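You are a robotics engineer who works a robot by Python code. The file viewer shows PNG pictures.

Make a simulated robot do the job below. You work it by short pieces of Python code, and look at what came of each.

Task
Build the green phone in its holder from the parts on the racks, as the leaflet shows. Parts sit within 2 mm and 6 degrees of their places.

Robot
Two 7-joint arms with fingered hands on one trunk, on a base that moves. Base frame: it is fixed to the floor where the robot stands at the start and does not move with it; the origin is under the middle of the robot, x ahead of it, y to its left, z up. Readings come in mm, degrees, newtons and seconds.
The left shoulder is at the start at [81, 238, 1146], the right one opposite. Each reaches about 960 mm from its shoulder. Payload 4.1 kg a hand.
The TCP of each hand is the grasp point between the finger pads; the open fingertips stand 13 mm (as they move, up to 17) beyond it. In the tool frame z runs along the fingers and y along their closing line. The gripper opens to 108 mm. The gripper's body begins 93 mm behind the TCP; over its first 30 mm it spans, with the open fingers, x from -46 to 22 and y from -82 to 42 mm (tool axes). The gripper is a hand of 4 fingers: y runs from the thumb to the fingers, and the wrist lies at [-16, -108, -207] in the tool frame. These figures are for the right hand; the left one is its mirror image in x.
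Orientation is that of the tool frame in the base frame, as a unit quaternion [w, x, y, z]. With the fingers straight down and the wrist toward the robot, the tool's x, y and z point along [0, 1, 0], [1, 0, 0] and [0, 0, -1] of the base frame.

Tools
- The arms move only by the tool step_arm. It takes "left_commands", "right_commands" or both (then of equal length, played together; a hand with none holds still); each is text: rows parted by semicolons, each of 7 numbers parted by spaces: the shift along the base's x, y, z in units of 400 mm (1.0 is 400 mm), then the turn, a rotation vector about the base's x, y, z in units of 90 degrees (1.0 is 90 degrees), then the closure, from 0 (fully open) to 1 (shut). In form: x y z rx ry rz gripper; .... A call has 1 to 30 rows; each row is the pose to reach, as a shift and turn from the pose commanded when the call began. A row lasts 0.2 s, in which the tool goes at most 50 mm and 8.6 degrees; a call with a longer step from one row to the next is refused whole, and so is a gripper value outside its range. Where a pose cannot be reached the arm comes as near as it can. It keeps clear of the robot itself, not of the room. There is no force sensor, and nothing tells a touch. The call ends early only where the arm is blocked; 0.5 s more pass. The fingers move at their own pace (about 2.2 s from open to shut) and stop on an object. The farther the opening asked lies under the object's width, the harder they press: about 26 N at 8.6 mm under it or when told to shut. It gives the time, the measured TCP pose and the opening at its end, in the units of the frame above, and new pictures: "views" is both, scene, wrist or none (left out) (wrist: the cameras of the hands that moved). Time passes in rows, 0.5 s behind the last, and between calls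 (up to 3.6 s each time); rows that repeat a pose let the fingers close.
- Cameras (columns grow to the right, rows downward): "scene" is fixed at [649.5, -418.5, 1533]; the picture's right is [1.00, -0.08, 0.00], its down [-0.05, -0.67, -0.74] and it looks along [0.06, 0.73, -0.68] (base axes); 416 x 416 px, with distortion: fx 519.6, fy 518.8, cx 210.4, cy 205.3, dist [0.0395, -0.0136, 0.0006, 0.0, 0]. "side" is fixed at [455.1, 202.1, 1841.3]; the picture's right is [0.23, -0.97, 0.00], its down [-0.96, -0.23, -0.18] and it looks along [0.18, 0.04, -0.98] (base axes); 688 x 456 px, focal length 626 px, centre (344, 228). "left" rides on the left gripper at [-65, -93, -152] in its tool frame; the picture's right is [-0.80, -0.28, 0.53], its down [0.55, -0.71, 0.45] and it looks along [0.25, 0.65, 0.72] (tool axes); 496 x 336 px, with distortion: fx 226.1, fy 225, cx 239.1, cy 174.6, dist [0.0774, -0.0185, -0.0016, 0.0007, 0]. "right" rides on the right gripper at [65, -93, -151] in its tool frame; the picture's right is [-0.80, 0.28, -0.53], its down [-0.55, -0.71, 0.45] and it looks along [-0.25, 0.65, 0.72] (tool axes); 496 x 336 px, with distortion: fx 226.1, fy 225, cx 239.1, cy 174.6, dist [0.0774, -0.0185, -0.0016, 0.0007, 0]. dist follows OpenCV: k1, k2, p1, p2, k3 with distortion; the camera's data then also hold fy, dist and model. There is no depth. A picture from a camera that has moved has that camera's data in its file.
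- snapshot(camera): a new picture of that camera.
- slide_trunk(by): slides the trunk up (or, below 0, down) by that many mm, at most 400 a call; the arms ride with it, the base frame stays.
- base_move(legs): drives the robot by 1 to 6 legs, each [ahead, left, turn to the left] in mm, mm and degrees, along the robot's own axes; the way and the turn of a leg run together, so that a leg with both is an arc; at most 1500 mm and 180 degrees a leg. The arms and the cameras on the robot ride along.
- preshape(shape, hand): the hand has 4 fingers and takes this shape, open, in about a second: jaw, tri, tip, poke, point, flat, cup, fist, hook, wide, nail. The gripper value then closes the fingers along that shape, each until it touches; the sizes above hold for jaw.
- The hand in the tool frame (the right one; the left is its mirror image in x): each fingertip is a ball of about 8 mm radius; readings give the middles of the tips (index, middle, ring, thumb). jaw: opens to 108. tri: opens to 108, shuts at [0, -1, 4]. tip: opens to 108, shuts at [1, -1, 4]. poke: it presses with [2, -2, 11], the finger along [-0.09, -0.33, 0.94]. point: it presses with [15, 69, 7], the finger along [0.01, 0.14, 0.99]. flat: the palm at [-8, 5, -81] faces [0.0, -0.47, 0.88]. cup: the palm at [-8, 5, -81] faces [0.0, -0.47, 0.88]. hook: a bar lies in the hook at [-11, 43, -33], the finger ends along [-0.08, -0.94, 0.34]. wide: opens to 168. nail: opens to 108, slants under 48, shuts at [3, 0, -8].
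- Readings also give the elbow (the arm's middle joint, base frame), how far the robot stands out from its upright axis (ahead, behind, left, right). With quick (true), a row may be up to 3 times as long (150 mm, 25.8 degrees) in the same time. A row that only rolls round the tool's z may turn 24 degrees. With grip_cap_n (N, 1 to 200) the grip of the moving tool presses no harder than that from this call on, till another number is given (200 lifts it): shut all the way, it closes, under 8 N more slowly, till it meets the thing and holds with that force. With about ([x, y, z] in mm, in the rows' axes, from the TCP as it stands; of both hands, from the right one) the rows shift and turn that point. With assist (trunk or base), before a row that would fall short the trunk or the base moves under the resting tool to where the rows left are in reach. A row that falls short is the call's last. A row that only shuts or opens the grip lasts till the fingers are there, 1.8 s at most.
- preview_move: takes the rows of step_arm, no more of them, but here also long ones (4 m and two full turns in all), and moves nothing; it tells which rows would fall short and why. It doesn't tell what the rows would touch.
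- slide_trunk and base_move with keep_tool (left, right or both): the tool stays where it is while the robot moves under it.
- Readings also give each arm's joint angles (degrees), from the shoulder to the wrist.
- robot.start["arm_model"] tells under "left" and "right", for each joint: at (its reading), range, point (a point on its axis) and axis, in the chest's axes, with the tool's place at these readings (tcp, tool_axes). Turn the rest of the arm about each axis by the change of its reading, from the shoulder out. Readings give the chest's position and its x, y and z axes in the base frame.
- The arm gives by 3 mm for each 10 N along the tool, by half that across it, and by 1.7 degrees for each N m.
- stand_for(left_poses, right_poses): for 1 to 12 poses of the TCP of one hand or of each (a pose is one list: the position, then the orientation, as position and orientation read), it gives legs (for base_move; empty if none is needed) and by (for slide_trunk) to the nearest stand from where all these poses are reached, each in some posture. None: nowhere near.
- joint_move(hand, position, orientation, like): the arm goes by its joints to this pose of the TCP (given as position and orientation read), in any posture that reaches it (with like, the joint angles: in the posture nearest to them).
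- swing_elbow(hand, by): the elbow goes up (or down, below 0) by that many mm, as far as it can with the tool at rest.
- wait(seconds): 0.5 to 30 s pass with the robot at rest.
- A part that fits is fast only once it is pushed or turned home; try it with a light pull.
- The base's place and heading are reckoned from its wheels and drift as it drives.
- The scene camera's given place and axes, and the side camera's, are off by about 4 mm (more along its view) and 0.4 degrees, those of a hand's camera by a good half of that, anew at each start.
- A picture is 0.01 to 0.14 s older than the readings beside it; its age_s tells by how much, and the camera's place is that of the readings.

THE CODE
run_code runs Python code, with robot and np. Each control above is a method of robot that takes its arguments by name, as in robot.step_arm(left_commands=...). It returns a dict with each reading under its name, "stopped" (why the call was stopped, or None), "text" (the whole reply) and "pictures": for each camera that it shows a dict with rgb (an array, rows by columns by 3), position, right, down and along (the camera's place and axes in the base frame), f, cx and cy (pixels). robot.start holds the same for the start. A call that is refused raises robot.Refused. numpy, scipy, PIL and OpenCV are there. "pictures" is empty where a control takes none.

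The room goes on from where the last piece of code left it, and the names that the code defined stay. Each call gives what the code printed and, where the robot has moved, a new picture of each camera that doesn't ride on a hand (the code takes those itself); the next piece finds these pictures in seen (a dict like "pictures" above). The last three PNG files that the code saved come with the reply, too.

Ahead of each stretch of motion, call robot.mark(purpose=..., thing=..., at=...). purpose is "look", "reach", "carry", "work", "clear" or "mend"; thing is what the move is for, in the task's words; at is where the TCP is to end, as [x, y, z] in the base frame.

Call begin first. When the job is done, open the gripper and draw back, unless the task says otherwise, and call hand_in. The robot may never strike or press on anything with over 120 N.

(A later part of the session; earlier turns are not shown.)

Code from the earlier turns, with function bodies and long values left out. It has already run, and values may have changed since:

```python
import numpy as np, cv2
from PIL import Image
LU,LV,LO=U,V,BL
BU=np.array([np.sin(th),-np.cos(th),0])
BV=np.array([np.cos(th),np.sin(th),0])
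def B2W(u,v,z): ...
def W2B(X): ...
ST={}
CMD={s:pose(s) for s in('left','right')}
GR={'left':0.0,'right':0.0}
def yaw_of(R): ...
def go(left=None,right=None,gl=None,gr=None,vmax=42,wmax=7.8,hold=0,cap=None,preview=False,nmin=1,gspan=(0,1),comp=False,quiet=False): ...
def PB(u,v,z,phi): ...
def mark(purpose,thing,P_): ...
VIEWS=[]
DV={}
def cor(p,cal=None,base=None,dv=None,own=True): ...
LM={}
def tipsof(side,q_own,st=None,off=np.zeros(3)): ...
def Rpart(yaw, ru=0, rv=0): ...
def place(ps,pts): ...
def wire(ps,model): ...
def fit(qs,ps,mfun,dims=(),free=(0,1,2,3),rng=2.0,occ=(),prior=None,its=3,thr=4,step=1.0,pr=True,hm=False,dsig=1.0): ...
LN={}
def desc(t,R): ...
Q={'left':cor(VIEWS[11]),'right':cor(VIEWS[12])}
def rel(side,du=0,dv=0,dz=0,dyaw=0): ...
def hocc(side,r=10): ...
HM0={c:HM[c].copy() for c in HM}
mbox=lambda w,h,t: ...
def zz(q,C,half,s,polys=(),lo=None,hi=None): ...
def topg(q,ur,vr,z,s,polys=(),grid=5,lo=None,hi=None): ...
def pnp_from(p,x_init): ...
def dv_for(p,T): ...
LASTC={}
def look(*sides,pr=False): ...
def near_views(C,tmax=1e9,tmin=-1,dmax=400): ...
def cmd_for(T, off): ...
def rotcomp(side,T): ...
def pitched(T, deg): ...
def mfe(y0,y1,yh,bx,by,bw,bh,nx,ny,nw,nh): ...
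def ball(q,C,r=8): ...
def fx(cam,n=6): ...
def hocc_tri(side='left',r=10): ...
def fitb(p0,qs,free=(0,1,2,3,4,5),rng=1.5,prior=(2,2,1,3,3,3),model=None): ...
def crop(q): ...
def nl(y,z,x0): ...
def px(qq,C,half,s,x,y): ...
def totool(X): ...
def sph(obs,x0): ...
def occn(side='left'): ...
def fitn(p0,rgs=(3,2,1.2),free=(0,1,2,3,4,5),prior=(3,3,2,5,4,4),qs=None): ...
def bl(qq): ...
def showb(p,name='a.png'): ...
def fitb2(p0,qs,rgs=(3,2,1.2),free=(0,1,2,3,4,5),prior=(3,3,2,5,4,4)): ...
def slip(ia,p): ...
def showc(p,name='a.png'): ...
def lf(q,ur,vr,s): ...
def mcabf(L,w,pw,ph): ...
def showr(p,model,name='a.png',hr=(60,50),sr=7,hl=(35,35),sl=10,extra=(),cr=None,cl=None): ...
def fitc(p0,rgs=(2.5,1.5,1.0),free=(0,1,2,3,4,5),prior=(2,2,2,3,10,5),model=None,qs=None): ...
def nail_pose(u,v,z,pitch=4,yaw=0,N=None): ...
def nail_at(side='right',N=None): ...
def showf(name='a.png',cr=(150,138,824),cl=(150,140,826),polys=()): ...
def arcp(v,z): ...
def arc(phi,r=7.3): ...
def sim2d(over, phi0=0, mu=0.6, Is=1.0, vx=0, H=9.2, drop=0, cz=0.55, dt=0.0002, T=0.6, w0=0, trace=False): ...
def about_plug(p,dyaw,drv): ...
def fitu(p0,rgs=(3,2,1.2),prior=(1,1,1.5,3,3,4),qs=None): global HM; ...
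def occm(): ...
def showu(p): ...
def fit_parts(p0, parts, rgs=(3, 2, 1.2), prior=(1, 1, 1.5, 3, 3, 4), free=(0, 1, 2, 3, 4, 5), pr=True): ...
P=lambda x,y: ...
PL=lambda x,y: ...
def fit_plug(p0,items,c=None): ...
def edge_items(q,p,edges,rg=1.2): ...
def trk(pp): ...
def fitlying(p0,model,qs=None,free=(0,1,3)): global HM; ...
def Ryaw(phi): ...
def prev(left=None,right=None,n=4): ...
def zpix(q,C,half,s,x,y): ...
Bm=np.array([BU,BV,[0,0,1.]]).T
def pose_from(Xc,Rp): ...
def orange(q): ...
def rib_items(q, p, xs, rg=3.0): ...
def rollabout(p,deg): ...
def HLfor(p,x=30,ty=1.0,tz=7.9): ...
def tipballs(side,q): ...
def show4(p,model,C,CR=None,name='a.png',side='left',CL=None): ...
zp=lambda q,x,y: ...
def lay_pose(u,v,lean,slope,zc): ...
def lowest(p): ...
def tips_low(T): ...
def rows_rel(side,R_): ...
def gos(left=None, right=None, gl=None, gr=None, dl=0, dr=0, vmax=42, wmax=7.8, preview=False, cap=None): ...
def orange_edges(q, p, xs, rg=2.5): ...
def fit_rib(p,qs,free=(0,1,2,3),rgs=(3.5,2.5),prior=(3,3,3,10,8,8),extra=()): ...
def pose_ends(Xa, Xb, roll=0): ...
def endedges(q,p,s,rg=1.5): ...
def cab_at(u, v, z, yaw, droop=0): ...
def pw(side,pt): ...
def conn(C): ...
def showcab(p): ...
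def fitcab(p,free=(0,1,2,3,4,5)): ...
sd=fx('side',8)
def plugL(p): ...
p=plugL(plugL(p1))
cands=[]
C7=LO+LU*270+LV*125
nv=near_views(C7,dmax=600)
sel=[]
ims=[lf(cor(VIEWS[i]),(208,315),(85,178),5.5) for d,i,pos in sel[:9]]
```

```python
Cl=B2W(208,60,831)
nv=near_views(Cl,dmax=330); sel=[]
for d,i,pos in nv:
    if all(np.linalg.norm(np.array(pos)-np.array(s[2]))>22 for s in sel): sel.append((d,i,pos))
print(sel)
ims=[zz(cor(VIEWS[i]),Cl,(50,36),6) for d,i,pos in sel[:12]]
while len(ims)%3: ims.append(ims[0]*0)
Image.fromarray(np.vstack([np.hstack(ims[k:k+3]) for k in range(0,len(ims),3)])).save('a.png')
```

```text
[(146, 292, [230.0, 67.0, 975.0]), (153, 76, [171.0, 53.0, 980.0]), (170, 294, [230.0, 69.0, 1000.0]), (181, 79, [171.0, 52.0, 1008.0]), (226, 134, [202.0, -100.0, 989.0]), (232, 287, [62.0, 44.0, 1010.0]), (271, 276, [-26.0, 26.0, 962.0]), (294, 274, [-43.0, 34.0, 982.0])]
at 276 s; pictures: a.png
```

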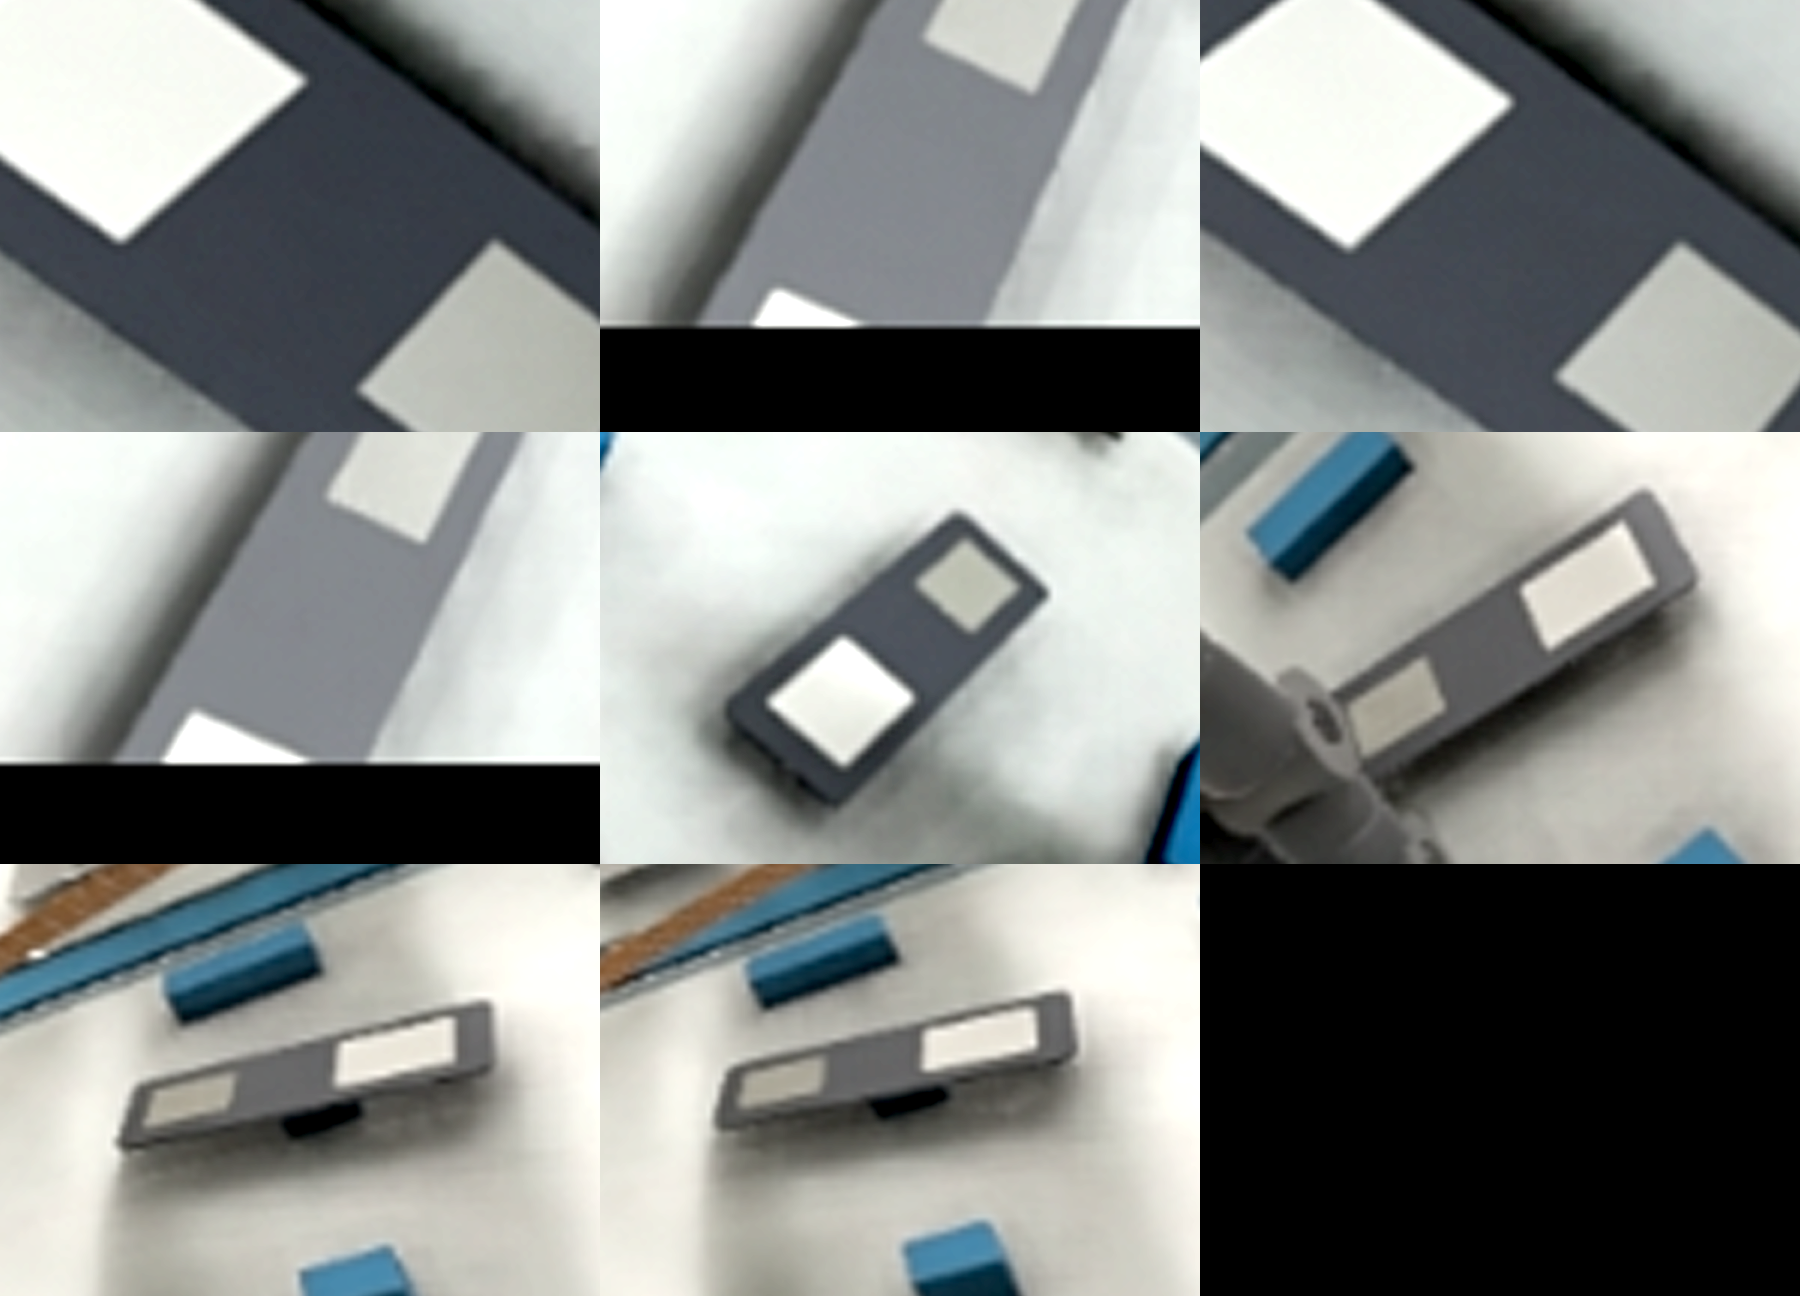

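```python
def rrect(w,l,r,n=3):
    P=[]
    for cx,cy,a0 in((w/2-r,-l/2+r,-90),(w/2-r,l/2-r,0),(-w/2+r,l/2-r,90),(-w/2+r,-l/2+r,180)):
        for a in np.linspace(a0,a0+90,n): P.append((cx+r*np.cos(np.radians(a)),cy+r*np.sin(np.radians(a))))
    return P
def bx(cx,cy,w,l): return [(cx-w/2,cy-l/2),(cx+w/2,cy-l/2),(cx+w/2,cy+l/2),(cx-w/2,cy+l/2)]
def oct_(w,l,c): return [(-w/2+c,-l/2),(w/2-c,-l/2),(w/2,-l/2+c),(w/2,l/2-c),(w/2-c,l/2),(-w/2+c,l/2),(-w/2,l/2-c),(-w/2,-l/2+c)]
def mlc(w,l,t,y1,w1,l1,y2,w2,l2): return [(oct_(w,l,1.6),-t,0),(bx(0,y1,w1,l1),0,0),(bx(0,y2,w2,l2),0,0)]
qs=[cor(VIEWS[i]) for i in (292,294,76,134,287,276)]
plc=np.array([208,60.5,832,169.5,0,0]); dl=[21.5,68,1.0,18,14,20,-20.5,12,17]
HM=HM0
for rg in(3,1.5,1.0): plc,dl=fit(qs,plc,mlc,dims=dl,free=(0,1,2,3,4,5),rng=rg,hm=True,pr=True)
MLC=mlc(*dl)
ims=[zz(q,Cl,(75,60),4,wire(plc,MLC)) for q in qs]
Image.fromarray(np.vstack([np.hstack(ims[:3]),np.hstack(ims[3:])])).save('a.png')
ims=[topg(cor(VIEWS[i]),(52,92),(-10,74),z,11) for i,z in ((284,840.5),(287,840.5),(284,842.5),(290,840.5))]
Image.fromarray(np.hstack(ims)).save('b.png')
```

```text
pose [208.37, 60.6, 832.08, 168.67, -0.38, 0.48] dims [22.02, 69.1, 0.18, 18.12, 14.16, 20.21, -20.51, 12.14, 17.29] sd [0.01, 0.03, 0.03, 0.02, 0.07, 0.18, 0.02, 0.06, 0.08, 0.04, 0.03, 0.06, 0.04, 0.03, 0.06] | n,med px [(292, 250, 0.17), (294, 248, 0.3), (76, 155, 0.41), (134, 284, 0.17), (287, 218, 0.17), (276, 234, 0.17)]
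pose [208.35, 60.5, 832.15, 168.66, -0.38, 0.43] dims [22.0, 69.07, 0.18, 18.14, 14.16, 20.18, -20.51, 12.15, 17.2] sd [0.01, 0.03, 0.03, 0.02, 0.07, 0.17, 0.02, 0.06, 0.08, 0.04, 0.03, 0.05, 0.04, 0.03, 0.05] | n,med px [(292, 250, 0.12), (294, 178, 0.25), (76, 154, 0.37), (134, 283, 0.12), (287, 219, 0.13), (276, 272, 0.13)]
pose [208.36, 60.5, 832.15, 168.67, -0.38, 0.45] dims [22.0, 69.08, 0.19, 18.14, 14.17, 20.19, -20.51, 12.14, 17.21] sd [0.01, 0.03, 0.03, 0.02, 0.07, 0.17, 0.02, 0.06, 0.08, 0.04, 0.03, 0.05, 0.04, 0.03, 0.05] | n,med px [(292, 250, 0.12), (294, 178, 0.24), (76, 155, 0.38), (134, 283, 0.13), (287, 219, 0.13), (276, 272, 0.13)]
at 276 s; pictures: a.png, b.png
```

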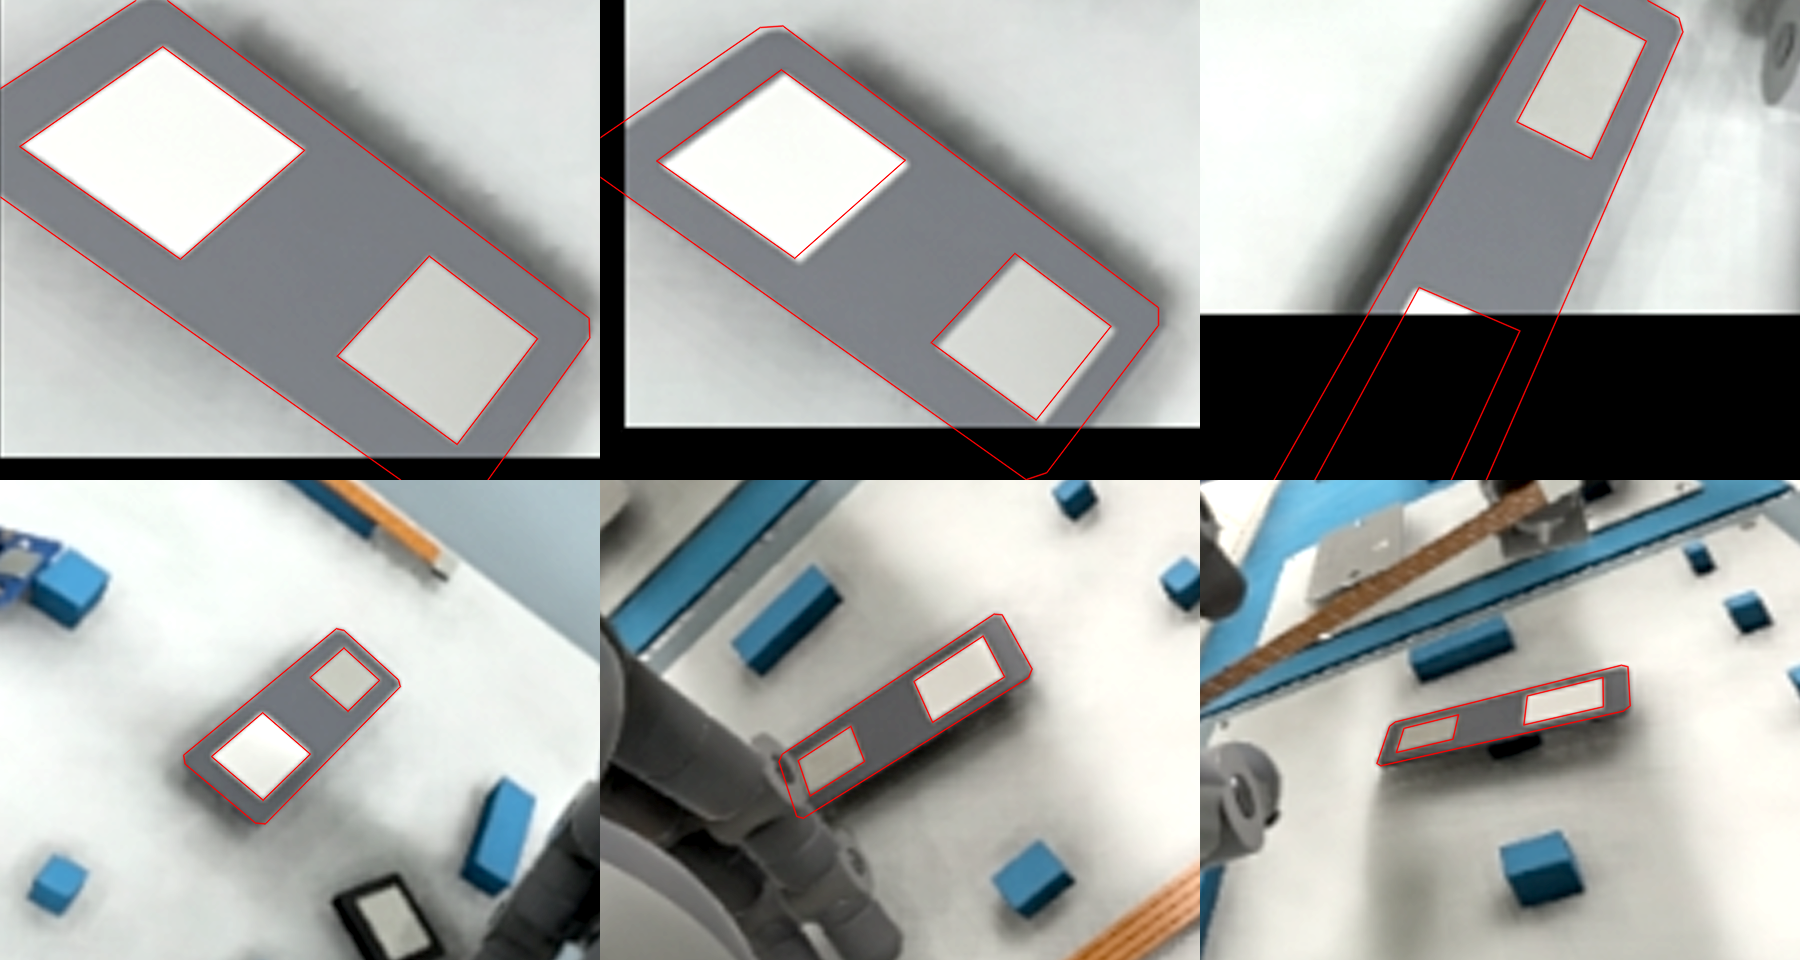

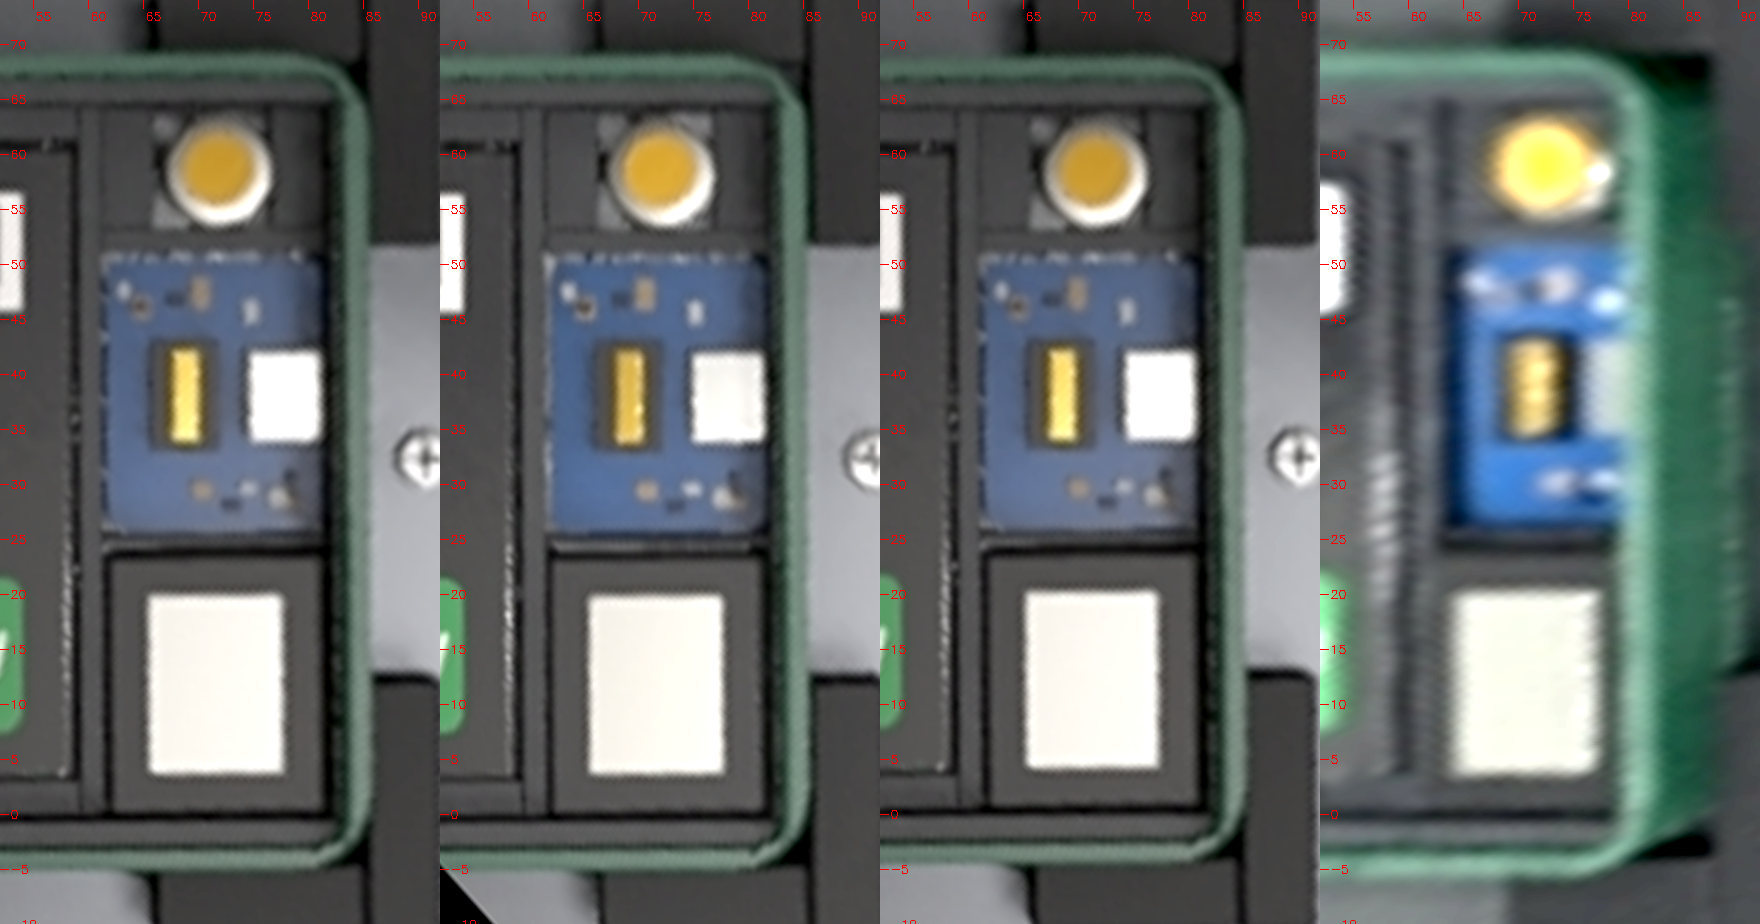

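```python
print(ST['right_joint angles'],ST["right joints allow a turn about the tool's z of"])
def prevy(side,poses):
    # poses: list of (u,v,z,yaw); one long row each, rotation vector unwrapped about z
    p0,R0=CMD[side]; y0=yaw_of(R0); rows=[]
    for u,v,z,y in poses:
        rows.append(' '.join('%.5f'%a for a in list((B2W(u,v,z)-p0)/400)+[0,0,(y-y0)/90])+' %.3f'%GR[side])
    try: print(robot.preview_move(**{side+'_commands':'; '.join(rows)})['text'])
    except robot.Refused as e: print('refused',e)
def lin(A,B,n): return [tuple(np.array(A)+(np.array(B)-np.array(A))*f) for f in np.arange(1,n+1)/n]
S0=(-32,33,865,0)
prevy('right',[S0]+lin(S0,(208,60,850,78.7),5)+[(208,60,834,78.7),(208,60,860,78.7)]+lin((208,60,860,78.7),(72,32,860,-89.7),10)+[(72,32,848,-89.7)])
prevy('right',[S0]+lin(S0,(208,60,850,-101.3),5)+[(208,60,834,-101.3),(208,60,860,-101.3)]+lin((208,60,860,-101.3),(72,32,860,90.3),10)+[(72,32,848,90.3)])
```

```text
[107.0, 23.6, -106.2, 104.7, -123.0, 67.7, -62.9] [50.0, -120.0]
right hand would fall short: row 18 (row 18: the arm would meet the other arm; short by 6.0 mm and 7.0 degrees; another posture of the arm reaches the last pose; with assist the robot looks for a place from which the rows are in reach)
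right fingertips at the last pose, as now bent (base frame): [[662.0, 177.0, 855.0], [644.0, 191.0, 899.0], [626.0, 187.0, 907.0], [650.0, 202.0, 856.0]]
every row is in reach
right fingertips at the last pose, as now bent (base frame): [[648.0, 199.0, 855.0], [666.0, 185.0, 899.0], [684.0, 189.0, 907.0], [660.0, 174.0, 856.0]]
at 276 s; pictures: scene, side
```

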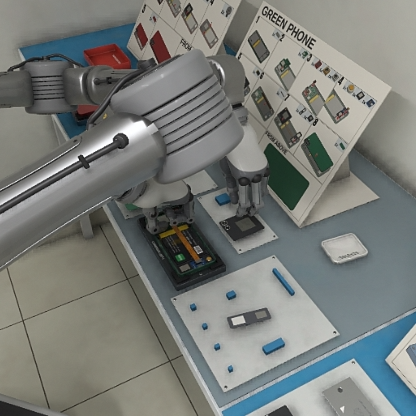

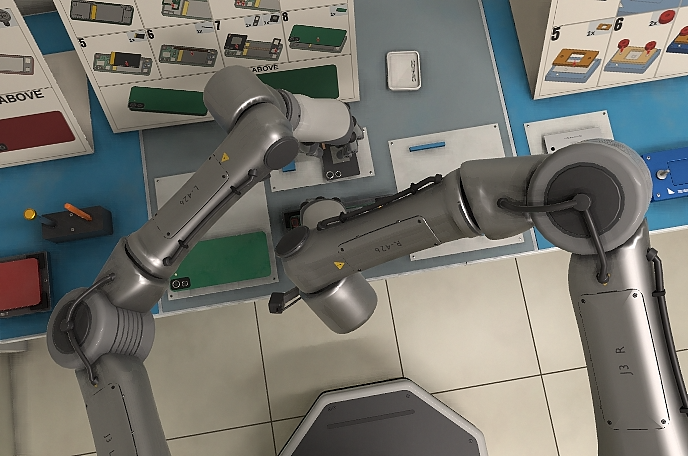

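```python
def gp_for(ps,yaw,pitch,off):   # tool pose with the part's top centre at tool coordinates off
    T=pitched(PB(0,0,0,yaw),pitch); return (B2W(*ps[:3])-T[1]@np.array(off,float),T[1])
GL=gp_for(plc,plc[3]-270,2.5,(2.0,2.2,1.2)); print(desc(*GL))
mark('clear','flex cable',rel('right',0,2.5,14))
go(right=[rel('right',0,2.4,0.8),rel('right',0,2.8,10)],vmax=5,nmin=2,quiet=True)
mark('reach','lower cover',GL)
off=(-2.5,-1.8,-1.2)
W=[pitched(PB(20,36,872,-22),3),pitched(PB(150,52,868,-80),2.5),(GL[0]+[0,0,10],GL[1])]
Wc=[rotcomp('right',cmd_for(w,off)) for w in W]
go(right=Wc,gr=0.78,quiet=True)
for k in ('ribB',): 
    print(k,LM[k].get('t1'))
look('left','right'); sd=fx('side',8); sc=fx('scene',8); print(ST['stopped'],ST['right_joint angles'])
Image.fromarray(np.hstack([Q['left']['rgb'],Q['right']['rgb']])).resize((1984,672),Image.BICUBIC).save('b.png')
showr(plc,MLC,hr=(70,60),sr=7,hl=(40,42),sl=10)
```

```text
[205.76, 58.98, 833.25] yaw -101.33 tilt -0.49 -2.45
ribB 1000000000.0
#321 left [3.52, 158.44, 875.68] yaw -89.57 tilt 0.18 0.19 | true-cmd [-1.48, -1.56, 1.68] open 18.8 [-8.7, 17.4, 4.2] [1.1, -18.6, 3.2] [n 36 med 0.05 sd 0.25 ph [0.4, 0.2, 0.24]]
numpy/_core/fromnumeric.py:3860: RuntimeWarning: Mean of empty slice.
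  return _methods._mean(a, axis=axis, dtype=dtype,
numpy/_core/_methods.py:144: RuntimeWarning: invalid value encountered in scalar divide
  ret = ret.dtype.type(ret / rcount)
#322 right [207.99, 60.26, 843.61] yaw -101.02 tilt -1.01 -2.28 | true-cmd [-0.27, -0.52, -0.85] open 22.8 [2.6, 19.5, -6.7] [0.4, -19.9, -8.4] [n 0 med nan sd 1.26 ph [0.4, -0.15, 0.05]]
None [97.6, 38.1, -110.2, 84.6, -85.2, 96.1, -18.1]
at 281 s; pictures: scene, side, b.png, a.png
```

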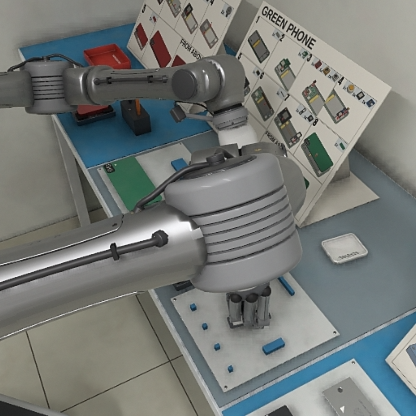

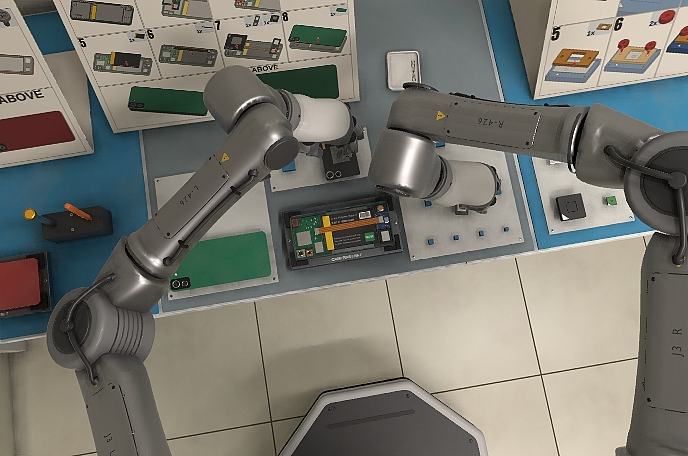

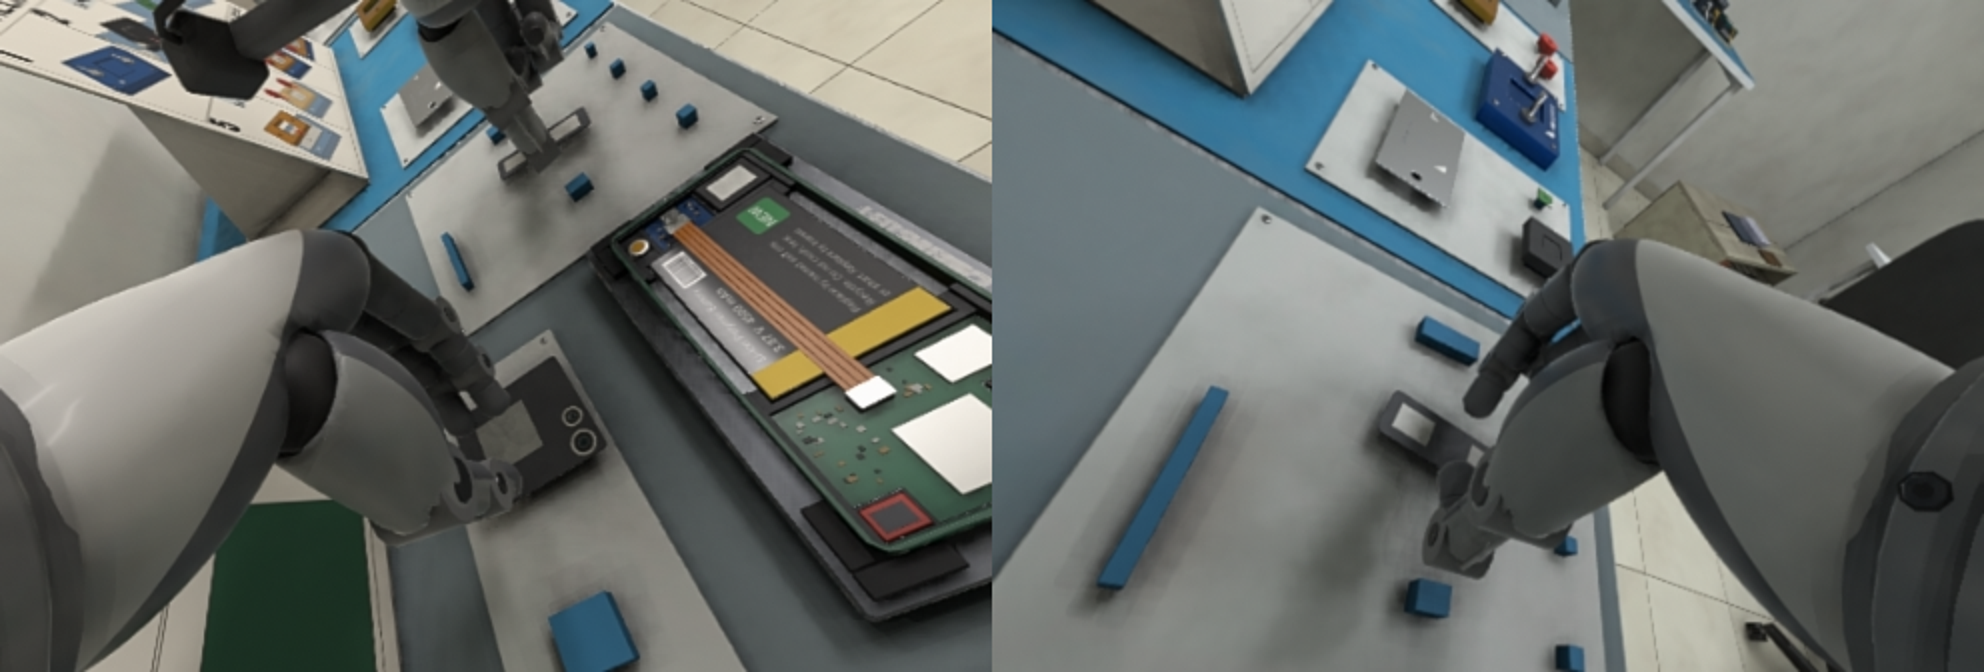

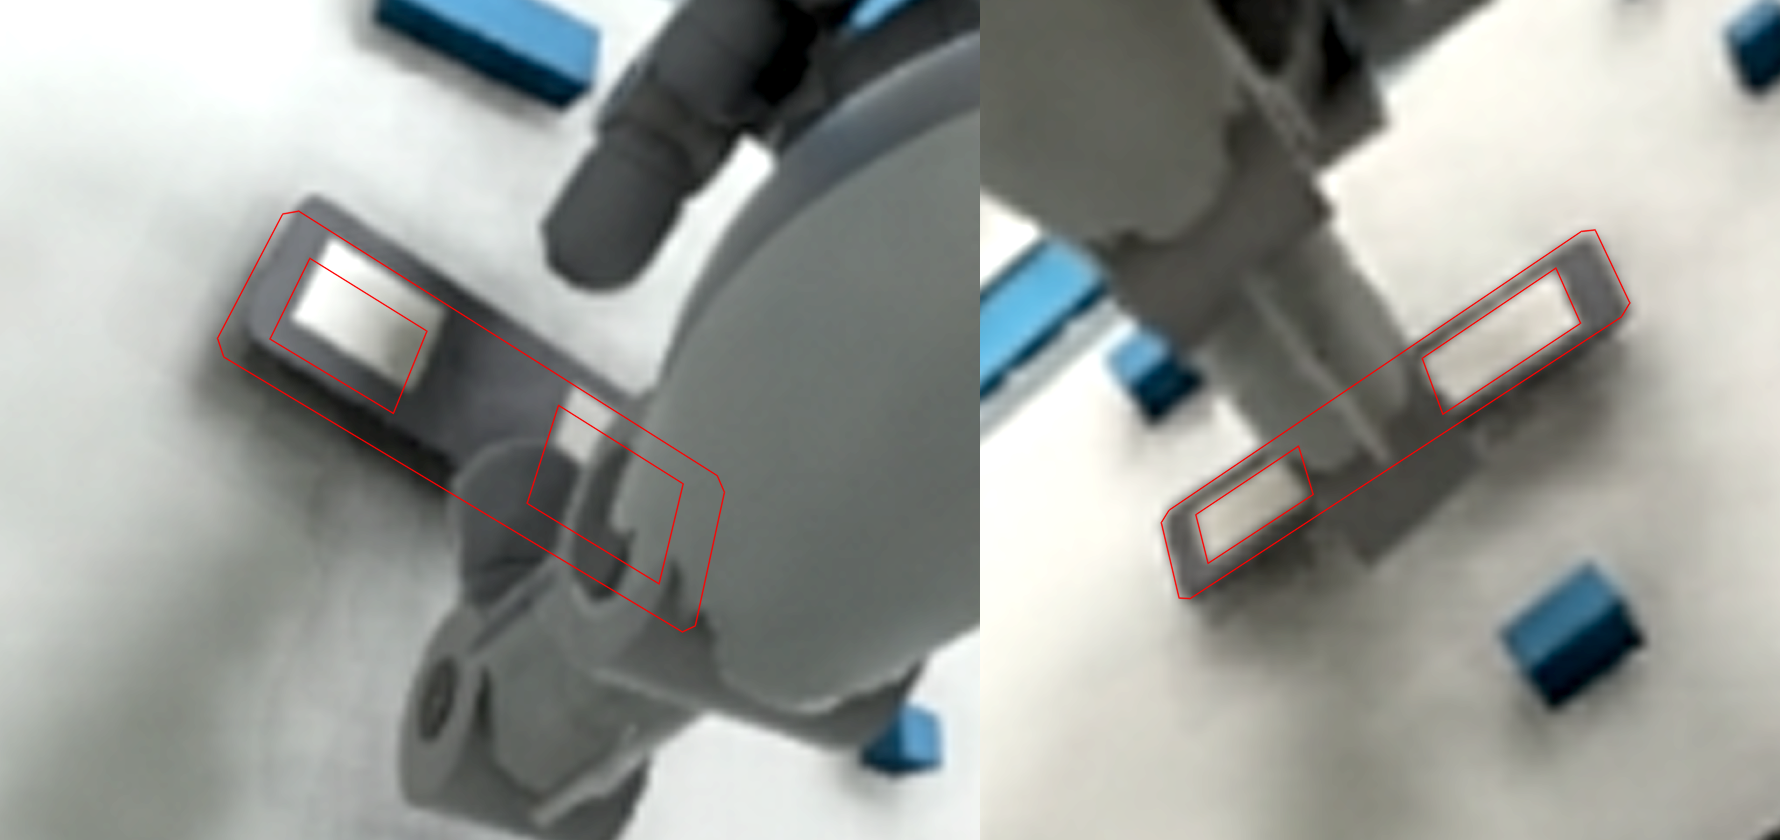

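```python
for k in ['r1','r2','r3','r4','pedL','pedS','lab','lcF']:
    L=LM[k]; print(k,W2B(L['X']).round(1),L.get('t1'),{a:b for a,b in L.items() if a in('sd','r','size')})
pR=VIEWS[322]
for d in [(-2.5,-1.8,-1.2),(-3,0.5,-1),(-3,-3,-1),(-2,2,-1),(-2,0,-3),(-3,2,-2)]:
    T_=(CMD['right'][0]+d[0]*BU+d[1]*BV+[0,0,d[2]],GL[1])
    import warnings
    with warnings.catch_warnings():
        warnings.simplefilter('ignore'); q=pnp_from(pR,dv_for(pR,T_))
    print(d,desc(*q['tool']),q['info'],q['score'])
# stands: fit boxes from earlier well placed views
stands={'cab':([168.9,151.9,831,0,0,0],[58.3,5.2,9.2]),'a':([153,60,831,0,0,0],[8,11,9.2]),'b':([268,68,831,0,0,0],[9,30,9.2])}
for k,(p0,d0) in stands.items():
    nv=near_views(B2W(*p0[:3]),dmax=260); sel=[]
    for d,i,pos in nv:
        if all(np.linalg.norm(np.array(pos)-np.array(s[2]))>25 for s in sel) and i!=322: sel.append((d,i,pos))
    print(k,sel)
```

```text
r1 [111.1 170.4 822.5] 1000000000.0 {'sd': array([0.5, 0.5, 0.4])}
r2 [289.6 169.  822.3] 1000000000.0 {'sd': array([0.7, 0.7, 0.4])}
r3 [112.2 -26.9 822.3] 1000000000.0 {'sd': array([0.4, 0.4, 0.3])}
r4 [290.4 -27.6 822.5] 1000000000.0 {'sd': array([0.6, 0.6, 0.5])}
pedL [270.5  80.8 830.3] 1000000000.0 {'sd': array([1., 1., 1.])}
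pedS [230.1  -5.4 824.8] 1000000000.0 {'sd': array([1., 1., 1.])}
lab [206.5  45.2 831.8] 1000000000.0 {'sd': array([0.5, 0.5, 0.3])}
lcF [213.3  84.4 831.6] 1000000000.0 {'sd': array([1., 1., 1.])}
(-2.5, -1.8, -1.2) [206.21, 58.75, 842.6] yaw -101.10 tilt -1.10 -2.12 [n 2 med 0.07 sd 0.75 ph [0.4, -0.15, 0.05]] 2.0
(-3, 0.5, -1) [206.35, 62.43, 842.49] yaw -100.98 tilt -0.92 -2.08 [n 7 med 0.05 sd 0.75 ph [0.4, -0.15, 0.05]] 7.0
(-3, -3, -1) [206.21, 58.75, 842.6] yaw -101.10 tilt -1.10 -2.12 [n 2 med 0.07 sd 0.75 ph [0.4, -0.15, 0.05]] 2.0
(-2, 2, -1) [207.98, 62.17, 843.86] yaw -101.02 tilt -0.87 -2.28 [n 5 med 0.03 sd 1.03 ph [0.4, -0.15, 0.05]] 5.0
(-2, 0, -3) [206.35, 62.43, 842.49] yaw -100.98 tilt -0.92 -2.08 [n 7 med 0.05 sd 0.75 ph [0.4, -0.15, 0.05]] 7.0
(-3, 2, -2) [206.35, 62.43, 842.49] yaw -100.98 tilt -0.92 -2.08 [n 7 med 0.05 sd 0.75 ph [0.4, -0.15, 0.05]] 7.0
cab [(179, 76, [171.0, 53.0, 980.0]), (203, 79, [171.0, 52.0, 1008.0])]
a [(150, 76, [171.0, 53.0, 980.0]), (164, 292, [230.0, 67.0, 975.0]), (178, 79, [171.0, 52.0, 1008.0]), (186, 294, [230.0, 69.0, 1000.0]), (201, 284, [45.0, 44.0, 1000.0]), (225, 276, [-26.0, 26.0, 962.0]), (229, 106, [121.0, -102.0, 989.0]), (231, 134, [202.0, -100.0, 989.0]), (249, 274, [-43.0, 34.0, 982.0]), (251, 170, [296.0, -89.0, 973.0])]
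b [(242, 133, [203.0, -102.0, 990.0])]
at 281 s; pictures: none, as the robot has not moved
```

```python
Q['right']=pnp_from(pR,dv_for(pR,(B2W(206.35,62.43,842.49),GL[1])))
SF={}
for k,p0,d0,ids in [('a',[153,60,831,0,0,0],[8,11,9.2],(76,292,284,276,106,134,170)),('cab',[168.9,151.9,831,0,0,0],[58.3,5.2,9.2],(276,272,292,289,321)),('b',[268,68,831,0,0,0],[9,30,9.2],(133,287,276,272,170))]:
    qs=[cor(VIEWS[i]) for i in ids]; p0=np.array(p0,float); d=d0[:2]
    for rg in(4,2,1.2): p0,d=fit(qs,p0,lambda w,l:mbox(w,l,9.2),dims=d,free=(0,1,2,3),rng=rg,hm=True,pr=(rg==1.2),dsig=2)
    SF[k]=(p0,mbox(*d,9.2))
def flat_model(parts,O):
    # prisms of several level parts in one frame whose origin is O (bench axes)
    M=[]
    for p,m in parts:
        for poly,z0,z1 in m:
            P=np.array([W2B(x) for x in place(p,[(a,b,0) for a,b in poly])])-O
            M.append(([tuple(a[:2]) for a in P],p[2]-O[2]+z0,p[2]-O[2]+z1))
    return M
def hand_from(side,parts,rot=0.25,rgs=(3,1.5,1.0),occ=None):
    q=Q[side]; t,R=q['tool']; O=W2B(t); M=flat_model(parts,O); p=np.r_[O,0,0,0]
    for rg in rgs: p,_=fit([q],p,lambda:M,free=(0,1,2,3,4,5),rng=rg,hm=True,occ=hocc(side,10) if occ is None else occ,prior=(2,2,2,rot,rot,rot),pr=(rg==rgs[-1]),its=2)
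    D=Rpart(*p[3:6])@Bm.T; T=(t+D.T@(t-B2W(*p[:3])),D.T@R)
    pv=VIEWS[q['id']]; DV[q['id']]=dv_for(pv,T); q2=cor(pv); q2['info']=''; Q[side]=q2; LASTC[side]=(T,(CMD[side][0].copy(),CMD[side][1].copy()))
    print(side,desc(*T),'true-cmd',(W2B(T[0])-W2B(CMD[side][0])).round(2)); return q2
parts=[(plc,MLC)]+list(SF.values())
hand_from('right',parts); hand_from('right',parts)
w=sum([wire(p,m) for p,m in parts],[])
Image.fromarray(zz(Q['right'],B2W(190,85,831),(130,100),7,w)).save('a.png')
```

```text
pose [151.97, 58.95, 831.37, 0.16, 0.0, 0.0] dims [9.37, 13.56] sd [0.03, 0.03, 0.04, 0.33, 0.05, 0.06] | n,med px [(76, 32, 0.13), (292, 40, 0.11), (284, 40, 0.24), (276, 40, 0.26), (106, 34, 0.25), (134, 35, 0.14), (170, 40, 0.26)]
pose [172.59, 152.94, 828.46, 0.03, 0.0, 0.0] dims [59.7, 5.65] sd [2.15, 0.52, 1.65, 0.1, 0.66, 0.09] | n,med px [(272, 124, 0.0), (289, 34, 0.5), (321, 124, 0.02)]
pose [267.98, 69.19, 831.27, 1.0, 0.0, 0.0] dims [10.78, 33.31] sd [0.12, 0.07, 0.09, 0.33, 0.11, 0.13] | n,med px [(133, 40, 0.34), (287, 82, 0.15), (276, 82, 0.13), (272, 75, 0.12)]
pose [209.27, 62.03, 839.5, 0.23, -0.61, -0.38] dims [] sd [0.1, 0.08, 0.22, 0.06, 0.19, 0.11] | n,med px [(322, 290, 0.13)]
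right [203.45, 62.81, 845.5] yaw -101.23 tilt -0.31 -1.70 true-cmd [-4.8  2.   1. ]
pose [203.45, 62.78, 845.41, 0.01, 0.09, -0.07] dims [] sd [0.1, 0.08, 0.22, 0.06, 0.18, 0.1] | n,med px [(322, 290, 0.13)]
right [203.45, 62.84, 845.58] yaw -101.24 tilt -0.40 -1.63 true-cmd [-4.8  2.1  1.1]
at 281 s; pictures: a.png
```

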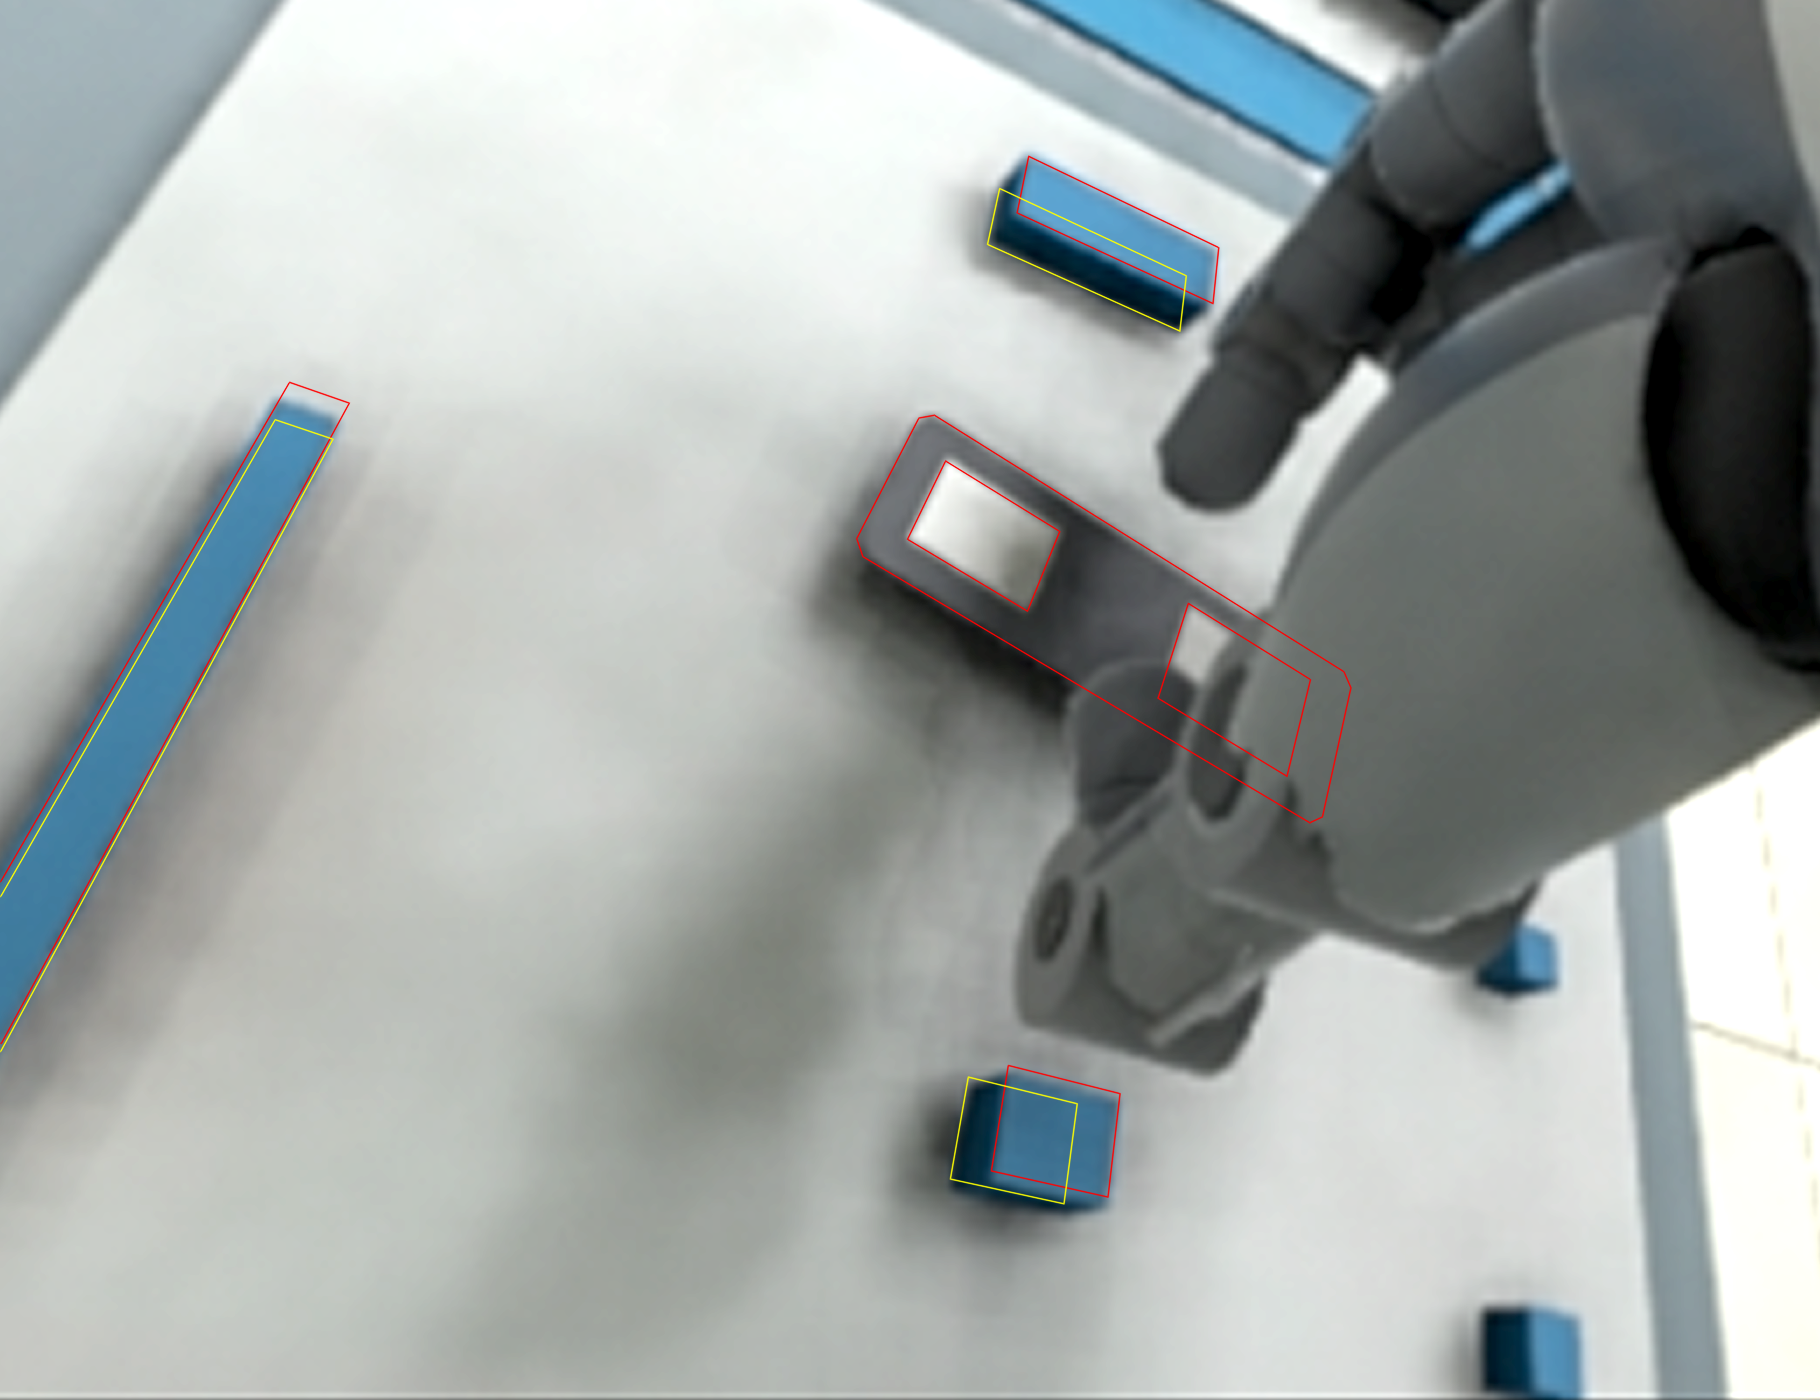

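```python
qs=[cor(VIEWS[i]) for i in (272,321,276,76,79,228,230)]; p0=np.array([168.9,151.9,831.3,0,0,0]); d=[58.3,5.2]
qs=[cor(VIEWS[i]) for i in (272,321,276,280,274)]+[sd]
for rg in(2,1.2): p0,d=fit(qs,p0,lambda w,l:mbox(w,l,9.5),dims=d,free=(0,1,3),rng=rg,hm=True,pr=True,dsig=1)
SF['cab']=(p0,mbox(*d,9.5))
DV[322]=dv_for(pR,(B2W(206.35,62.43,842.49),GL[1])); Q['right']=pnp_from(pR,DV[322])
parts=[(plc,MLC)]+list(SF.values())
hand_from('right',parts); hand_from('right',parts)
w=sum([wire(p,m) for p,m in parts],[])
Image.fromarray(zz(Q['right'],B2W(185,95,831),(140,110),6,w)).save('a.png')
tp=tipsof('right',Q['right'],off=np.array([0,1.5,3.7]))
Image.fromarray(np.hstack([zz(q,B2W(205,60,843),(25,25),12,[(ball(q,tp[i]),(0,255,0)) for i in(0,3)]+wire(plc,MLC)) for q in (Q['left'],sc,sd)])).save('b.png')
```

```text
pose [169.13, 152.07, 831.3, 0.04, 0.0, 0.0] dims [58.39, 5.5] sd [0.16, 0.03, 0.1, 0.31, 0.06] | n,med px [(272, 122, 0.06), (321, 122, 0.07), (None, 65, 0.21)]
pose [169.21, 152.09, 831.3, 0.04, 0.0, 0.0] dims [58.53, 5.5] sd [0.15, 0.03, 0.1, 0.29, 0.06] | n,med px [(272, 122, 0.01), (321, 122, 0.01), (None, 67, 0.25)]
pose [208.54, 62.37, 840.59, 0.13, 0.19, -0.07] dims [] sd [0.06, 0.05, 0.11, 0.04, 0.15, 0.09] | n,med px [(322, 295, 0.13)]
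right [204.16, 62.51, 844.39] yaw -101.10 tilt -1.11 -2.01 true-cmd [-4.1  1.7 -0.1]
pose [204.16, 62.52, 844.4, 0.01, -0.01, 0.0] dims [] sd [0.06, 0.05, 0.12, 0.04, 0.15, 0.09] | n,med px [(322, 295, 0.13)]
right [204.16, 62.5, 844.39] yaw -101.11 tilt -1.10 -2.01 true-cmd [-4.1  1.7 -0.1]
at 281 s; pictures: a.png, b.png
```

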